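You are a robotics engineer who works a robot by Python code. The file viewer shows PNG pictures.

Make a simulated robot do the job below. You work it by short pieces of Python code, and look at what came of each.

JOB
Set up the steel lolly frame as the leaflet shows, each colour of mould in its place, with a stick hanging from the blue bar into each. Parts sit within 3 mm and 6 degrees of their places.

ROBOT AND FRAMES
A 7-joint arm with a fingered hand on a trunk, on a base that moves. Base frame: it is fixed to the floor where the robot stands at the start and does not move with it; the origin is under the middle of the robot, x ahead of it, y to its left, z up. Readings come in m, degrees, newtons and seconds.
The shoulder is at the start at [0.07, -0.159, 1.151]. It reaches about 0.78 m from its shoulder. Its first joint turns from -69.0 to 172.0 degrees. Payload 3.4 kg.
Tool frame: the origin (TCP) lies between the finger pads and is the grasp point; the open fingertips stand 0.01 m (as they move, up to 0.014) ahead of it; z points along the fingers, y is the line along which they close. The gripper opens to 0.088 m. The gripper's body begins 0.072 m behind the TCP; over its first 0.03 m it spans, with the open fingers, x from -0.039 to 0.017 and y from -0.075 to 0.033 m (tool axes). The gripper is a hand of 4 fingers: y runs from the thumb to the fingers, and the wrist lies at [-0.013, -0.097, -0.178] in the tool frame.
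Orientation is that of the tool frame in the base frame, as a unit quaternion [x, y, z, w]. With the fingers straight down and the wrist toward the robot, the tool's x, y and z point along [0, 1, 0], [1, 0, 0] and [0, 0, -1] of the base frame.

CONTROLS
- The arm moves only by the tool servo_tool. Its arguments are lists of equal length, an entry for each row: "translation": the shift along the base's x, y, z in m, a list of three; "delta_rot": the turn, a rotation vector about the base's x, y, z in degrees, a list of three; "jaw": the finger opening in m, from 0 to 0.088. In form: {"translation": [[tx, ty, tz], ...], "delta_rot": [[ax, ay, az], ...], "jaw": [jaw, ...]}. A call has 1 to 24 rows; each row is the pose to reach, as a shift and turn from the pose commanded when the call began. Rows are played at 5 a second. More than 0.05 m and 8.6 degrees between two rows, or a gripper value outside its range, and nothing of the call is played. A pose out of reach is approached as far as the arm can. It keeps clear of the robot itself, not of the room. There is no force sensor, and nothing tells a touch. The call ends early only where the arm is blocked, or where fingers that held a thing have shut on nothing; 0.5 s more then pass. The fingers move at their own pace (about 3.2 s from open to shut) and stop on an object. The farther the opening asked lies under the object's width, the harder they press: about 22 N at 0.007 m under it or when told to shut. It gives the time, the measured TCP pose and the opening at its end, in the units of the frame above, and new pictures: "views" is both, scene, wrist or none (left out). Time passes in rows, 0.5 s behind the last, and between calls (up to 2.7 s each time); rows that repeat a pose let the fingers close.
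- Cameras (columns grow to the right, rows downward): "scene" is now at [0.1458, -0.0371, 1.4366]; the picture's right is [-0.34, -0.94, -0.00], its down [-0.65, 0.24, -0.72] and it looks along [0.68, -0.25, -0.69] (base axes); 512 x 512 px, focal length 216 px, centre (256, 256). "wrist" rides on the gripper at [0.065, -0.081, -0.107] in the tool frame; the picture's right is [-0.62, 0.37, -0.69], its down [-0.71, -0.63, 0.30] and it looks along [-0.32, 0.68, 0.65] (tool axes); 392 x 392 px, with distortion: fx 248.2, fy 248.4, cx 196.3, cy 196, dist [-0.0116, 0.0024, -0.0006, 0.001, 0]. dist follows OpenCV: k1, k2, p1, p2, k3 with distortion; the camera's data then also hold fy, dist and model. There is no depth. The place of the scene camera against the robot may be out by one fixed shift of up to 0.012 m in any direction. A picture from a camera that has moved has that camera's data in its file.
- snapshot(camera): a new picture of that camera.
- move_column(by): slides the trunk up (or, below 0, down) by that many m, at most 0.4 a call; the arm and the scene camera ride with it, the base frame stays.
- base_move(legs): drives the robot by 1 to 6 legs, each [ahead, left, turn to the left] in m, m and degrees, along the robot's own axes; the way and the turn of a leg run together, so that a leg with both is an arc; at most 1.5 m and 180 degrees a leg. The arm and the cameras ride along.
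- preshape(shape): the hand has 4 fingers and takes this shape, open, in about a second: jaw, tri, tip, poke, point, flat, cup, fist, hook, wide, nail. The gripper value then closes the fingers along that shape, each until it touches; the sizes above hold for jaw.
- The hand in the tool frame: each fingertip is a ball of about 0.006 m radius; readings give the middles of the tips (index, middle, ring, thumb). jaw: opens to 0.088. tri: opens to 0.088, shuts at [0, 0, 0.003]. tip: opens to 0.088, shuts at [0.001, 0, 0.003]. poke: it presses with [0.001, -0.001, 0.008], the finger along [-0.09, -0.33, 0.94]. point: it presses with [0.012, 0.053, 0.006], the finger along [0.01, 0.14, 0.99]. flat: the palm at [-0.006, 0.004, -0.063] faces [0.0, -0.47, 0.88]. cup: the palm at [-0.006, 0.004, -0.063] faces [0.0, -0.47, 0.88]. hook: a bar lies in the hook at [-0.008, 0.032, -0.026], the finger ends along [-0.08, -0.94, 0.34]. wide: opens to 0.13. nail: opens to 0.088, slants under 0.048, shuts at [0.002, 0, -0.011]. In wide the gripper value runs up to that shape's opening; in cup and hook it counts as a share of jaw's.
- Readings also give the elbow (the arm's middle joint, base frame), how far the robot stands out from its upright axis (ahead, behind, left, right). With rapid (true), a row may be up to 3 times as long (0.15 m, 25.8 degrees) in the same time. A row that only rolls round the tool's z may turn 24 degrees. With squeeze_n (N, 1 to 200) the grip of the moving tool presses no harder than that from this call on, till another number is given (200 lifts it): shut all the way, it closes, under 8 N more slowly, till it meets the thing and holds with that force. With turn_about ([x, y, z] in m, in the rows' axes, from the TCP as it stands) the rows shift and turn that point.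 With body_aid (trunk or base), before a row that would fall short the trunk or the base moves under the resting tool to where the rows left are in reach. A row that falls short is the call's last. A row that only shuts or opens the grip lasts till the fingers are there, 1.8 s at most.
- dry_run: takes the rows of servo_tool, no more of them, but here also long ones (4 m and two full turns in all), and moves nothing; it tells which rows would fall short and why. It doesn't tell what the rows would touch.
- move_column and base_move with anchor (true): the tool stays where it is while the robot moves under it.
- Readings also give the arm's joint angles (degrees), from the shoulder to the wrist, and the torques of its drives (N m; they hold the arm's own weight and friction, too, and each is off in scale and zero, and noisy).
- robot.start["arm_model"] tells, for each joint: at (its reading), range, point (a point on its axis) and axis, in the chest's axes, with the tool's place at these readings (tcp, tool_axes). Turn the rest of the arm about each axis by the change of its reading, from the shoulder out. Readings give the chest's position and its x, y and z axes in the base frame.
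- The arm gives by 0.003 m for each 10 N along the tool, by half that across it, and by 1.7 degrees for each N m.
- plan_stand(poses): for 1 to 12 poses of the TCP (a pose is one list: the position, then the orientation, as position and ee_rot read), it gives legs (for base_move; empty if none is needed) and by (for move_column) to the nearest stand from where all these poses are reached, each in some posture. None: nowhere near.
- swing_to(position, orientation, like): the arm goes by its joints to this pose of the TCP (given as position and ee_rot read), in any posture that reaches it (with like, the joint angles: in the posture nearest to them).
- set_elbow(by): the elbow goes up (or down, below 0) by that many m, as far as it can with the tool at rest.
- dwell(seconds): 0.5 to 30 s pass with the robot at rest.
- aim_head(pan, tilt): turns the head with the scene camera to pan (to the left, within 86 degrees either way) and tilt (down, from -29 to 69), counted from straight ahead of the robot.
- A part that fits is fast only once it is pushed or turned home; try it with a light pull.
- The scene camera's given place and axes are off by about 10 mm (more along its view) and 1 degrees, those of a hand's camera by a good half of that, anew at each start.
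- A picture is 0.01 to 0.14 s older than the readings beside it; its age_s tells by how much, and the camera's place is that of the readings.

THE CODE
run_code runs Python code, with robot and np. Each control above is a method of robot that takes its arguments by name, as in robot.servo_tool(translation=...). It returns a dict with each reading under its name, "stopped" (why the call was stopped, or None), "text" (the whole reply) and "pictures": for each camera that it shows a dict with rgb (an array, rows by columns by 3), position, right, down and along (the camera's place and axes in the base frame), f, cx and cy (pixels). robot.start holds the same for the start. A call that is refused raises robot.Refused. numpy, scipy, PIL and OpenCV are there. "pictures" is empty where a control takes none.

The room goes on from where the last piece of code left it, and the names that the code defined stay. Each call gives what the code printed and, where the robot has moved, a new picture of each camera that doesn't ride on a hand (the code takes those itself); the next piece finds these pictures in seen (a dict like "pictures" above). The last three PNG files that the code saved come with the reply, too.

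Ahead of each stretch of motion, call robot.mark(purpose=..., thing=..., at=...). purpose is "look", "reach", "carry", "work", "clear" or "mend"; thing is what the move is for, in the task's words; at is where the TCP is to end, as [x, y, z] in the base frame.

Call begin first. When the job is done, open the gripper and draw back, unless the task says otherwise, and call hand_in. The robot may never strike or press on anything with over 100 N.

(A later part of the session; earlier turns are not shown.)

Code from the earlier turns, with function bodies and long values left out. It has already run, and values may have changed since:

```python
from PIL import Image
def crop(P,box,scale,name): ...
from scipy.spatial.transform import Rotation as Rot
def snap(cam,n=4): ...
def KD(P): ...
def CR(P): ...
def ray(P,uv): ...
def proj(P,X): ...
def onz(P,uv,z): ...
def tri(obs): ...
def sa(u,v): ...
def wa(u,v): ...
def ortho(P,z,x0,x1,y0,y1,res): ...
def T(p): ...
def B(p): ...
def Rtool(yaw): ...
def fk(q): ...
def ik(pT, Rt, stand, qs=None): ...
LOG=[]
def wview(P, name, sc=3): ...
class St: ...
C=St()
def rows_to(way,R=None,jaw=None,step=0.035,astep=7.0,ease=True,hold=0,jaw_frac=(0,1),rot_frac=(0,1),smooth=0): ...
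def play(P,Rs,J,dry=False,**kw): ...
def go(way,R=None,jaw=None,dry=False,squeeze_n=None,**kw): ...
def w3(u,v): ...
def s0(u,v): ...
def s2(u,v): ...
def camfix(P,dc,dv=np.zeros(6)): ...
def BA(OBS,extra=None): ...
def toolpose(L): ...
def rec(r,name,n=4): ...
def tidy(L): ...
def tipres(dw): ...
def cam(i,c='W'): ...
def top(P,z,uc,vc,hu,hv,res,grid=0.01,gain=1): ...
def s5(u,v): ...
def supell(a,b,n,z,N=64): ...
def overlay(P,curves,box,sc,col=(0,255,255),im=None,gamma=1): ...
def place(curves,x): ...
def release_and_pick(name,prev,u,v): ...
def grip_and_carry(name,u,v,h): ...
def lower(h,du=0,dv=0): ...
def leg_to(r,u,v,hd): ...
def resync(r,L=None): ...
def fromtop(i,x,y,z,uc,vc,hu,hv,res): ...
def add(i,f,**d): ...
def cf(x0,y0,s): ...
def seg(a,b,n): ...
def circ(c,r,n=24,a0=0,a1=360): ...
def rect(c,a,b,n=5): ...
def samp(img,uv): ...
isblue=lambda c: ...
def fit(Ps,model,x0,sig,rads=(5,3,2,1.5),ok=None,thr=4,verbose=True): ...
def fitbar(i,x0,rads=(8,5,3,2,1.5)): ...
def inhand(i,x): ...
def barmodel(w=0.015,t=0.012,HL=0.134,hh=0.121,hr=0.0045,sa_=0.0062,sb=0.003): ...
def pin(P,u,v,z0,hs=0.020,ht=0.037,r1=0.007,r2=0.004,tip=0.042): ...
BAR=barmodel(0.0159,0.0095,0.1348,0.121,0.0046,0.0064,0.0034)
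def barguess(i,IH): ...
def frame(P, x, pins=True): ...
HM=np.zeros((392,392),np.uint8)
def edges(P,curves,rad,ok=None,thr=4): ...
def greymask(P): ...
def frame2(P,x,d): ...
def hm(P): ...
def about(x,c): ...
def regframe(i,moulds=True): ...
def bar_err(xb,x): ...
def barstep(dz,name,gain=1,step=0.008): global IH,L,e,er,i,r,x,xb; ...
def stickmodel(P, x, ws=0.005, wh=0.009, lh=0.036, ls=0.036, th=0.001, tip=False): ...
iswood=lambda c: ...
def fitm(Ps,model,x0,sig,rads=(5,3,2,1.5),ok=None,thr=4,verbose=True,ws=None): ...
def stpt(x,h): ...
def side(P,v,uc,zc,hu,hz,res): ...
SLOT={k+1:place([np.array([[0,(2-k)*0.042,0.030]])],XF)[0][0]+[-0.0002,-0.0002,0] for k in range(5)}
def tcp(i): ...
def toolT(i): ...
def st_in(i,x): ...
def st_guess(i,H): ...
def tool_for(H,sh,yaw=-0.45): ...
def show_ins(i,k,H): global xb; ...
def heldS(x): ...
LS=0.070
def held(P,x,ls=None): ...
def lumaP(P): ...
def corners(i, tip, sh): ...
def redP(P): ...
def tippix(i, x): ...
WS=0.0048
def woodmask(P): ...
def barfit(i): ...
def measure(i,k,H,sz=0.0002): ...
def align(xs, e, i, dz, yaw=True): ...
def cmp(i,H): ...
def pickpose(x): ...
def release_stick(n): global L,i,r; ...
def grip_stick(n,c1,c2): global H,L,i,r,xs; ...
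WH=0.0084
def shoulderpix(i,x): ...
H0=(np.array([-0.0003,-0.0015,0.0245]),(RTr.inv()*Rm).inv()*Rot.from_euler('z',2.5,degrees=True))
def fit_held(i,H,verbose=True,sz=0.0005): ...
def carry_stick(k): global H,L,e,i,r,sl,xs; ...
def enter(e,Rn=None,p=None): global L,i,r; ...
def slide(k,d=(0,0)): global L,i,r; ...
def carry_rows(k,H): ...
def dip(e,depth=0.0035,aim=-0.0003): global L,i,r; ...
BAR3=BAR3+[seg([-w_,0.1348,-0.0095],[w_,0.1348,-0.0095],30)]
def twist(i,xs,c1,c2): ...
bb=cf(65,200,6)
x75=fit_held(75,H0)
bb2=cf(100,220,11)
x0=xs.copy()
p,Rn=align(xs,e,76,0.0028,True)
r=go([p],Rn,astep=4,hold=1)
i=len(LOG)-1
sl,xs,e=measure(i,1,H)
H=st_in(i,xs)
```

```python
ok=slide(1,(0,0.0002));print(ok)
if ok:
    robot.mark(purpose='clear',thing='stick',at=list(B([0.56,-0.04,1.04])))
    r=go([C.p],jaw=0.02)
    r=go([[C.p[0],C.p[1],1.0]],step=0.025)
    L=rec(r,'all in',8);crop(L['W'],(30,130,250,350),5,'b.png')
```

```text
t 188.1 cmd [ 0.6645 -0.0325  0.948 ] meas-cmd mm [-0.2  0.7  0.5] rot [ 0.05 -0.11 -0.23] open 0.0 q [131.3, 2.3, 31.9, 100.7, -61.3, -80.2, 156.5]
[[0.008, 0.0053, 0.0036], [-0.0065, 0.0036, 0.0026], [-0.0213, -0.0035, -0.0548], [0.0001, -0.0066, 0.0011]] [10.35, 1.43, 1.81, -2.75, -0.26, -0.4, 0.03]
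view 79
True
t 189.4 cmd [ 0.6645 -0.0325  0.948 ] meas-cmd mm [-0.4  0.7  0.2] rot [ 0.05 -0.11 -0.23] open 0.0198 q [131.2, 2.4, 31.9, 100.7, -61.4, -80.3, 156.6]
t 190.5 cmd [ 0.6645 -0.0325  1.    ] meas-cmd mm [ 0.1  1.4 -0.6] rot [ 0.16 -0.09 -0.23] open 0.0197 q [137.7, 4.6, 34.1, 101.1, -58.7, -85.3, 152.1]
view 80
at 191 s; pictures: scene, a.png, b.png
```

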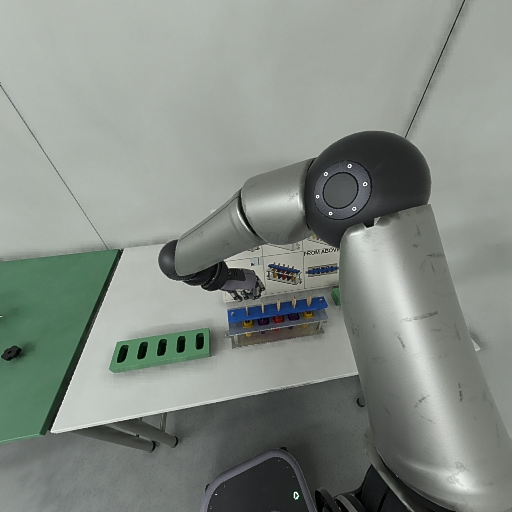

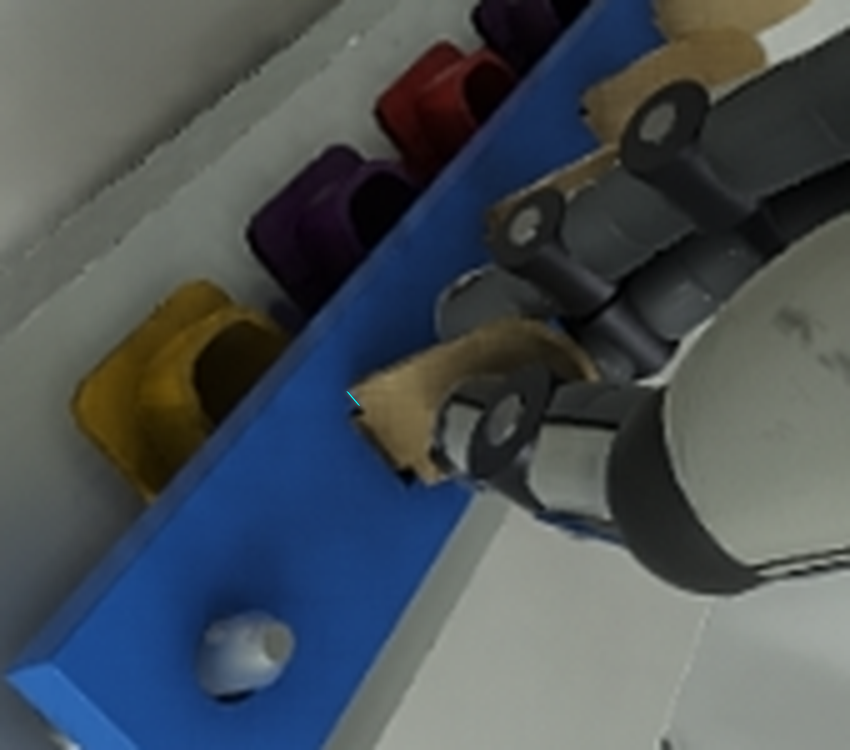

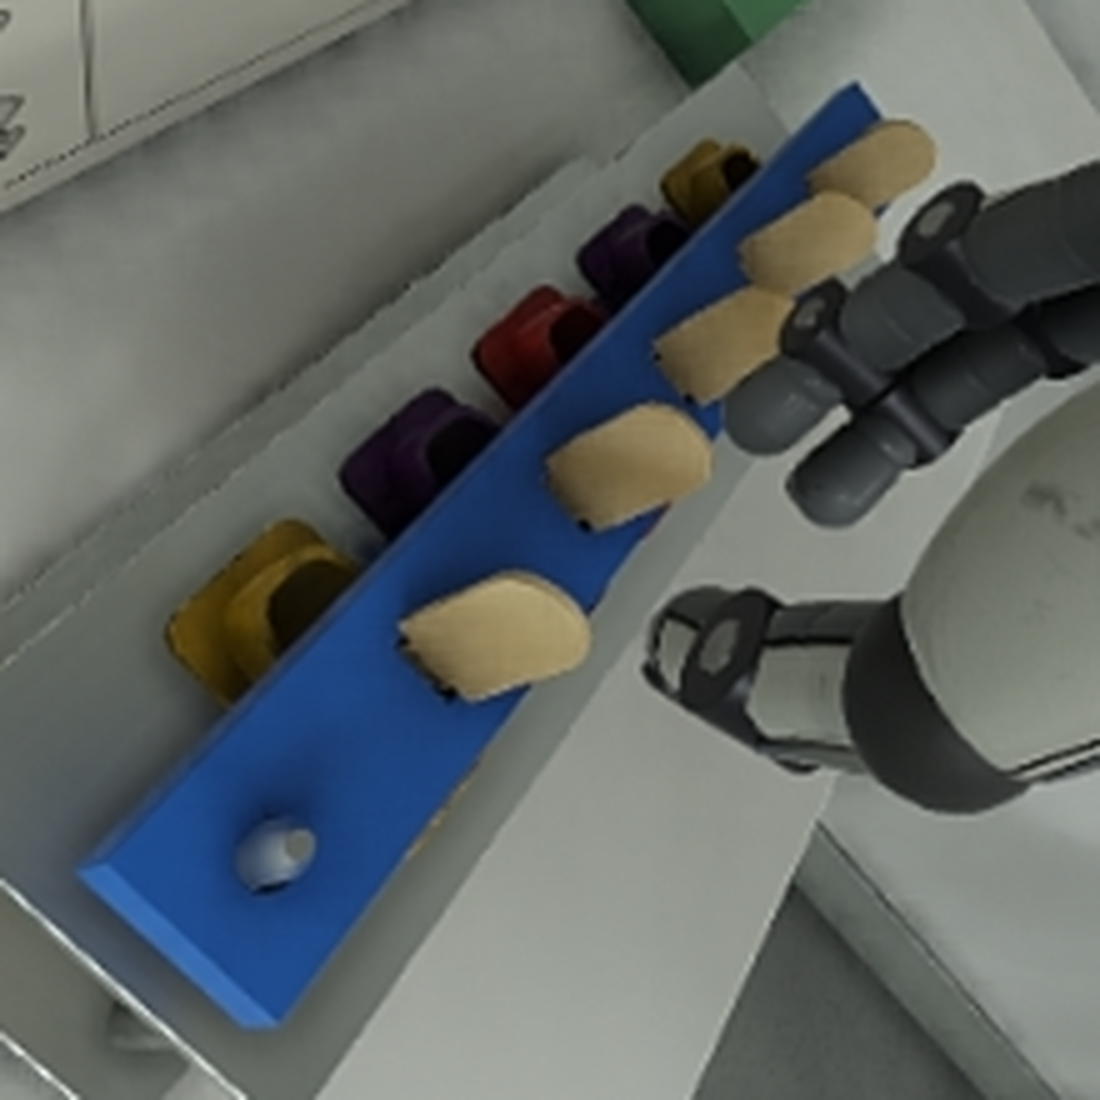

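```python
robot.mark(purpose='clear',thing='lolly frame',at=list(B([0.60,0.04,1.06])))
args=rows_to([[0.65,-0.02,1.035],[0.60,0.04,1.06]],Rtool(-35),jaw=0.088,smooth=2,hold=2)
d=play(*args,dry=True)['text'];print(d)
if d.startswith('every row'):
    r=play(*args);L=rec(r,'final',8);crop(L['W'],(0,0,392,392),3,'a.png');crop(L['S'],(200,260,360,360),7,'b.png')
```

```text
every row is in reach
fingertips at the last pose, as now bent (base frame): [[0.611, -0.096, 1.057], [0.601, -0.106, 1.057], [0.575, -0.099, 1.107], [0.584, -0.078, 1.058]]
t 193.0 cmd [0.6  0.04 1.06] meas-cmd mm [-0.4  1.8  1.6] rot [ 0.03 -0.25 -0.04] open 0.0787 q [152.8, 12.4, 50.9, 122.4, -71.1, -74.4, 129.7]
view 81
at 201 s; pictures: scene, a.png, b.png
```

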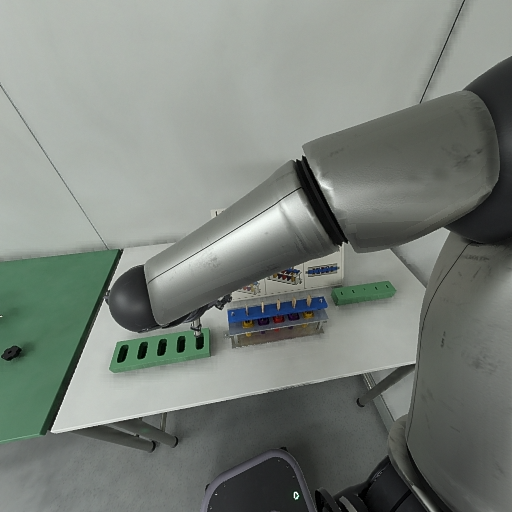

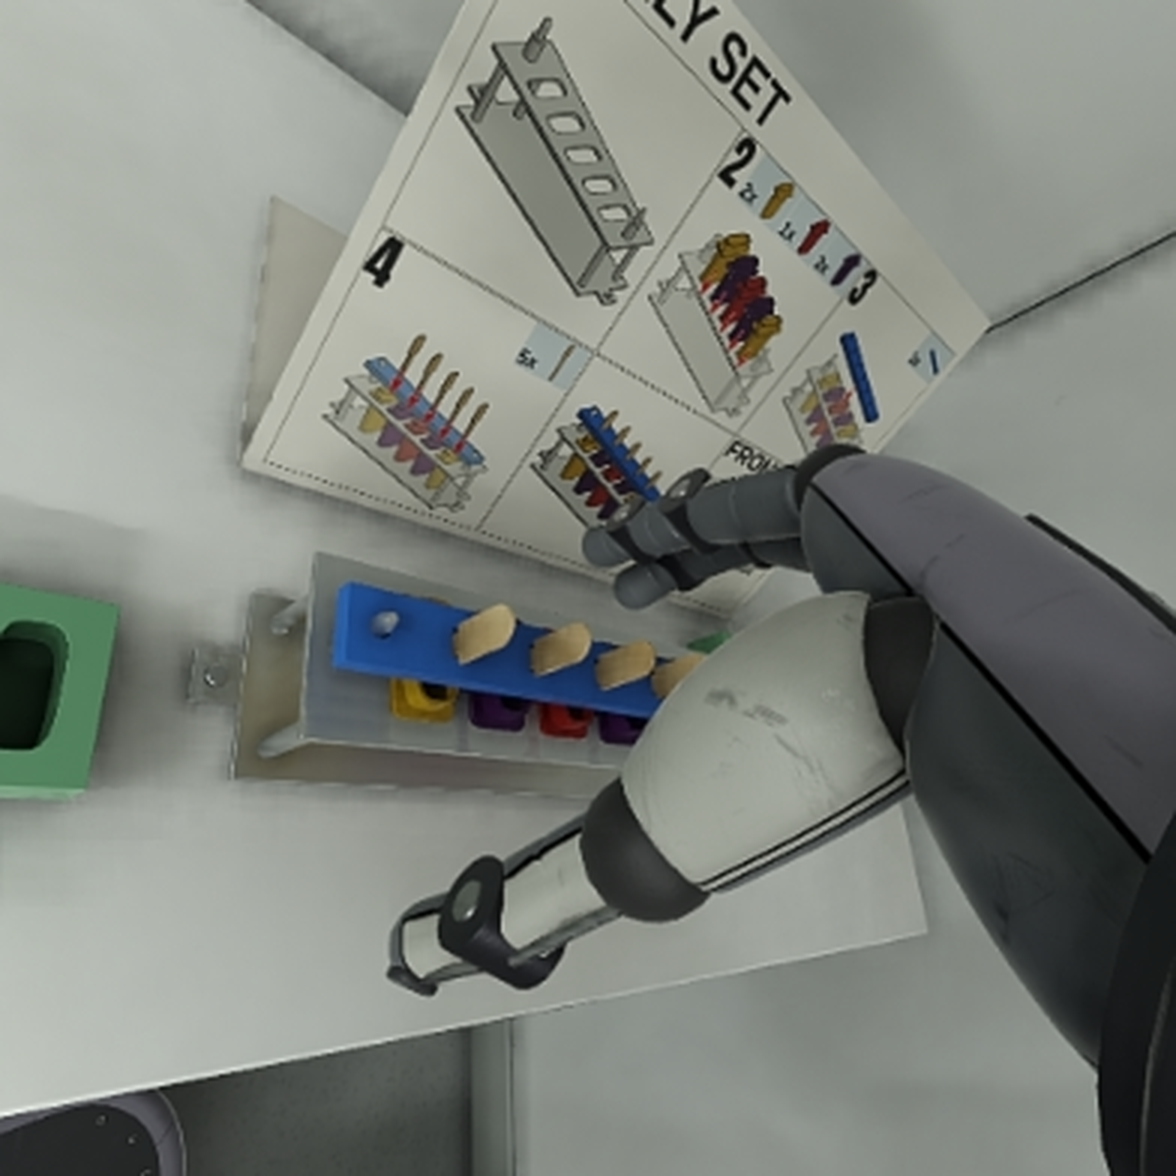

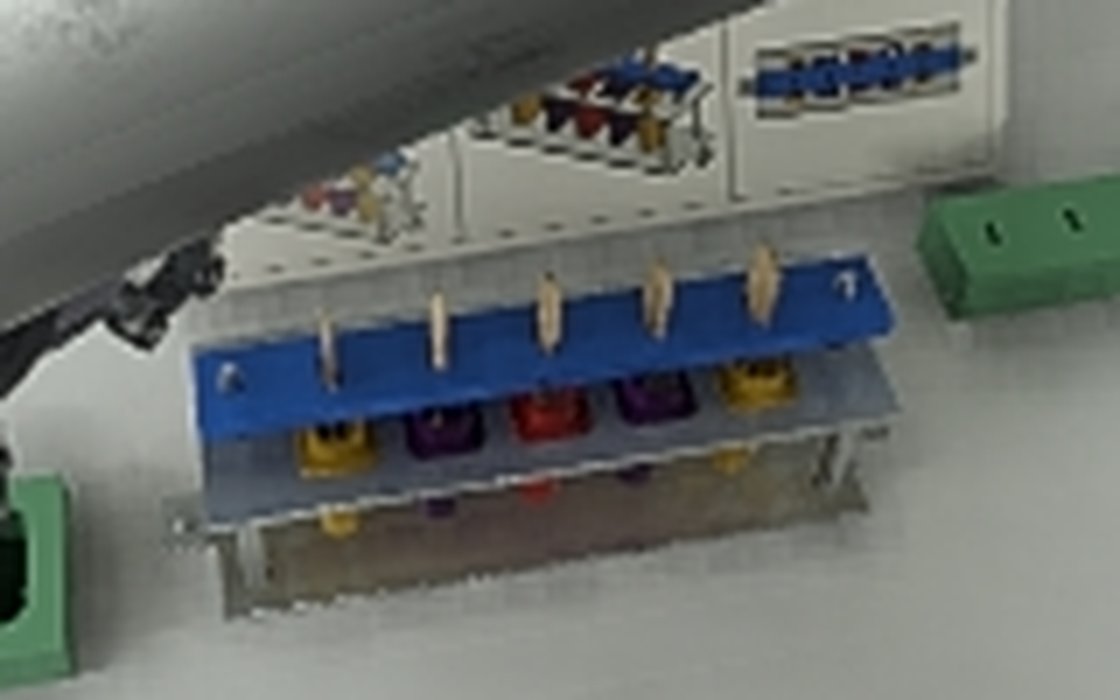

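```python
Ps={}
for j in (52,59,69,80,81):
    if j==81:
        P=cam(j);P['mask']=HM|woodmask(P)
        M=BAR[:2]+[BAR3[3]];xb=fit([P],lambda x:place(M,x),np.r_[SLOT[3],0,0,-0.45],[0.001,0.001,0.0005,0.03,0.03,0.1],(3,2,1.5),isblue)
    else: xb=barfit(j)
    P=hm(cam(j));P['position']=P['position']-B(xb[:3]-SLOT[3]);Ps[j]=P
cs=[]
for k,js in {1:(80,81),2:(80,81),3:(69,80,81),4:(59,69,80),5:(52,59,80)}.items():
    x=fitm([Ps[j] for j in js],lambda P,x:[c for n,c in enumerate(stickmodel(P,x,WS,WH,0.035)) if n in(2,3,6)],np.r_[SLOT[k],0,0,-0.45],[0.001,0.001,0.002,3,3,3],(2.5,1.5,1.2),verbose=False)
    print(k,'off mm',((x[:3]-SLOT[k])*1000).round(1),'deg',(x[3:]-[0,0,-0.45]).round(1))
Image.fromarray(np.hstack([overlay(Ps[j],sum([stickmodel(Ps[j],np.r_[SLOT[k],0,0,-0.45],WS,WH,0.035)[2:] for k in SLOT],[]),box,6) for j,box in((80,(100,145,225,280)),(81,(125,160,250,295)))])).save('a.png')
```

```text
bar [ 0.6653 -0.114   0.9241  0.0038  0.0002 -0.4661] with slots [-0.1012 -0.2394 -0.1923] [ 0.012  -0.0008 -0.4421]
bar [ 0.6653 -0.1136  0.9237  0.0043 -0.0005 -0.4641] with slots [-0.1587 -0.599  -0.4288] [ 0.019  -0.002  -0.4387]
bar [ 0.6652 -0.1137  0.9236  0.0034  0.0001 -0.4215] with slots [-0.0743 -0.3814 -0.1735] [ 0.0113 -0.0004 -0.4137]
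bar [ 0.6648 -0.114   0.9233  0.0167  0.0002 -0.456 ] with slots [-0.0361 -0.0067 -0.0564] [ 0.0229  0.0003 -0.4726]
fit n 64 med px 0.11 [ 0.665  -0.114   0.9237  0.0044 -0.001  -0.5512]
1 off mm [-0.4  0.2  0.8] deg [ 1.1  0.2 -0.1]
2 off mm [ 0.2 -0.3  0.5] deg [-0.3  0.6 -4.5]
3 off mm [-0.   0.7  0.8] deg [ 0.9  0.5 -2.1]
4 off mm [ 0.6  0.3 -0.1] deg [ 2.2 -0.4 -3.1]
5 off mm [-0.3  0.1  0.7] deg [ 0.4 -0.3 -2.5]
at 201 s; pictures: a.png
```

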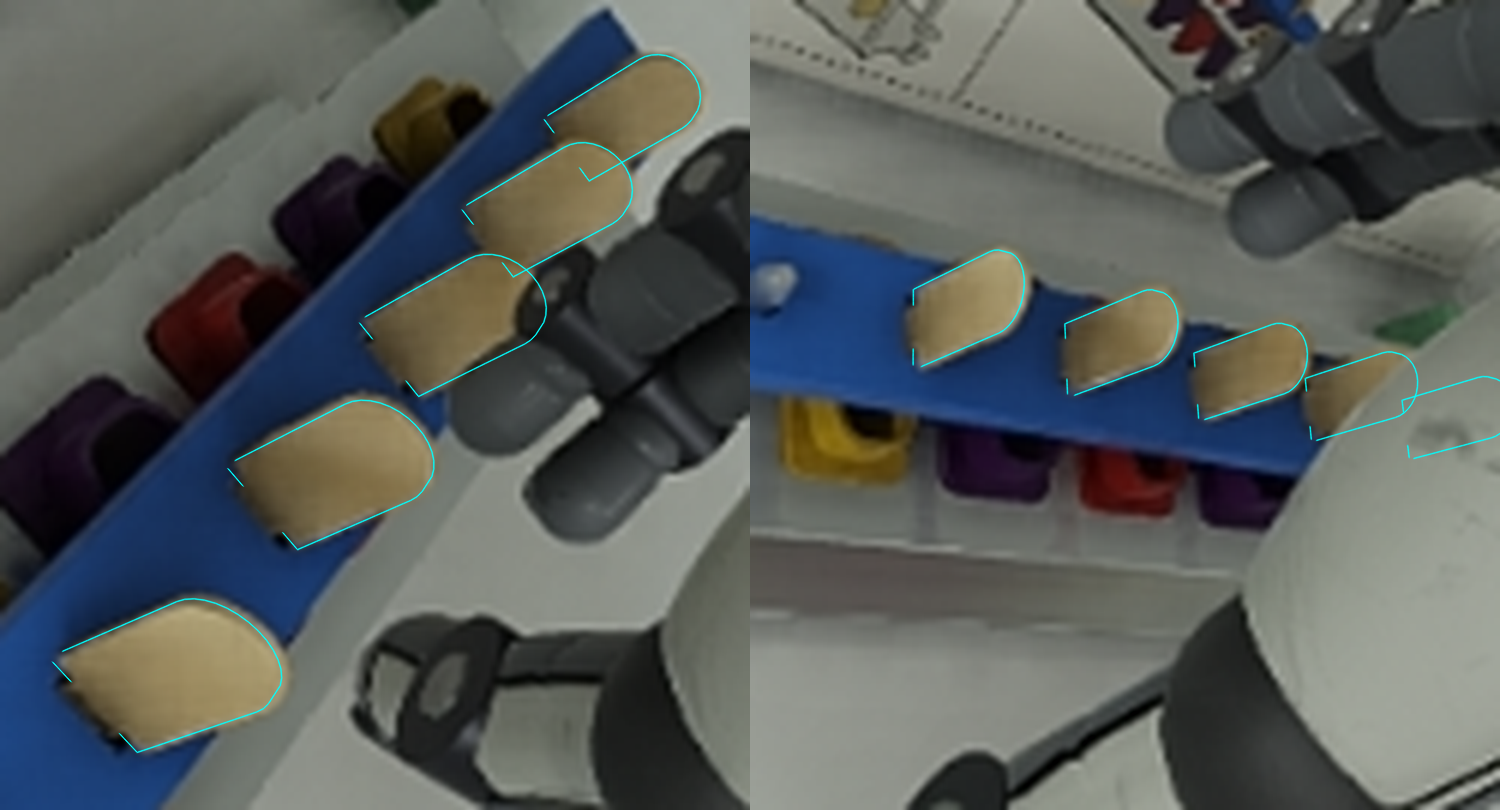

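```python
for j in (76,77):
    xb=barfit(j);P=hm(cam(j));P['position']=P['position']-B(xb[:3]-SLOT[3]);Ps[j]=P
for k,js in {1:(80,81),2:(76,77,80,81),3:(69,80,81),4:(59,69,80),5:(52,59,80)}.items():
    x=fitm([Ps[j] for j in js],lambda P,x:[c for n,c in enumerate(stickmodel(P,x[:6],WS,x[6],0.035)) if n in(2,3,4,5,6)],np.r_[SLOT[k],0,0,-0.45,0.0086],[0.001,0.001,0.002,3,3,5,0.0002],(2.5,1.5,1.2),verbose=False)
    print(k,'off mm',((x[:3]-SLOT[k])*1000).round(1),'deg',(x[3:6]-[0,0,-0.45]).round(1),x[6])
Image.fromarray(np.hstack([top(Ps[j],SLOT[k][2],SLOT[k][0],SLOT[k][1],0.014,0.007,0.00005,grid=0.005) for k,j in((1,80),(2,77),(3,69),(4,59),(5,52))])).save('a.png')
```

```text
bar [ 0.6662 -0.1139  0.9227  0.0119  0.0004 -0.3936] with slots [-0.0152  0.0094  0.0019] [ 0.0154  0.0003 -0.3972]
bar [ 0.6651 -0.115   0.923   0.0183 -0.0003 -0.3881] with slots [-0.0169  0.0061 -0.0129] [ 0.0247 -0.0009 -0.3872]
1 off mm [-0.4 -0.   0.8] deg [0.6 0.3 0.6] 0.008661387700516571
2 off mm [ 0.4 -0.1  0.5] deg [ 0.5 -0.1 -3.3] 0.008715549050224519
3 off mm [-0.3  0.1  0.6] deg [ 0.   0.6 -1.4] 0.00855861632928456
4 off mm [ 0.1 -0.8 -0.2] deg [ 0.5  0.3 -0.8] 0.008653502132551736
5 off mm [-0.5 -0.2  0.3] deg [ 0.8 -0.1  0.6] 0.008639705214403845
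at 201 s; pictures: a.png
```

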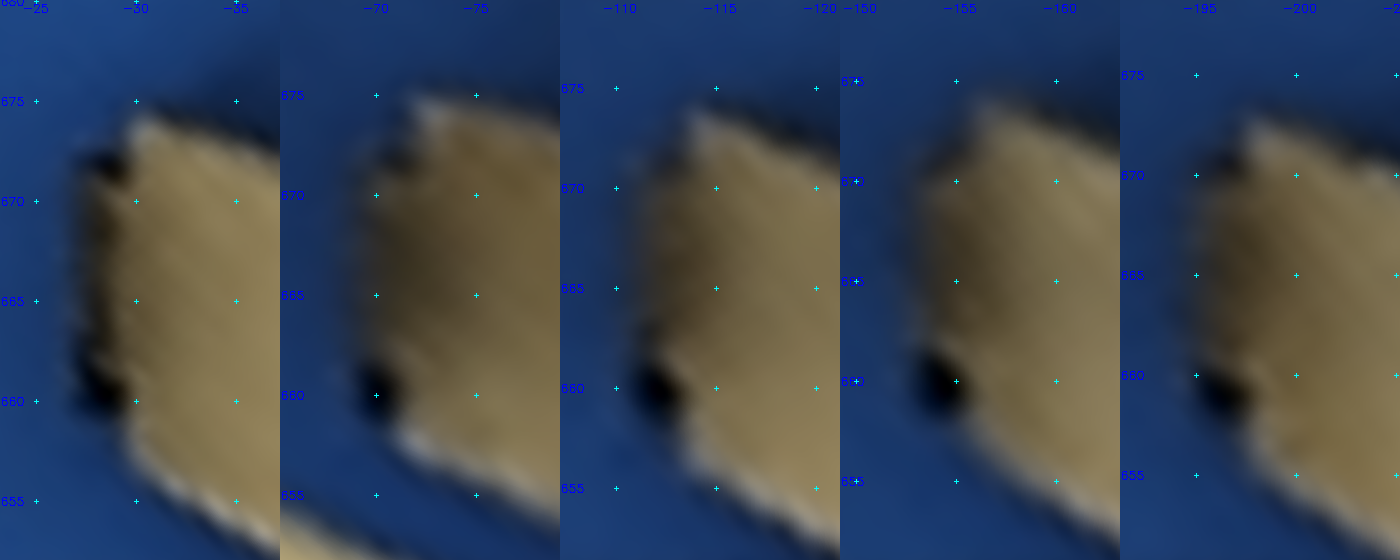

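Request:
hand_in()

```text
Handed in.
```

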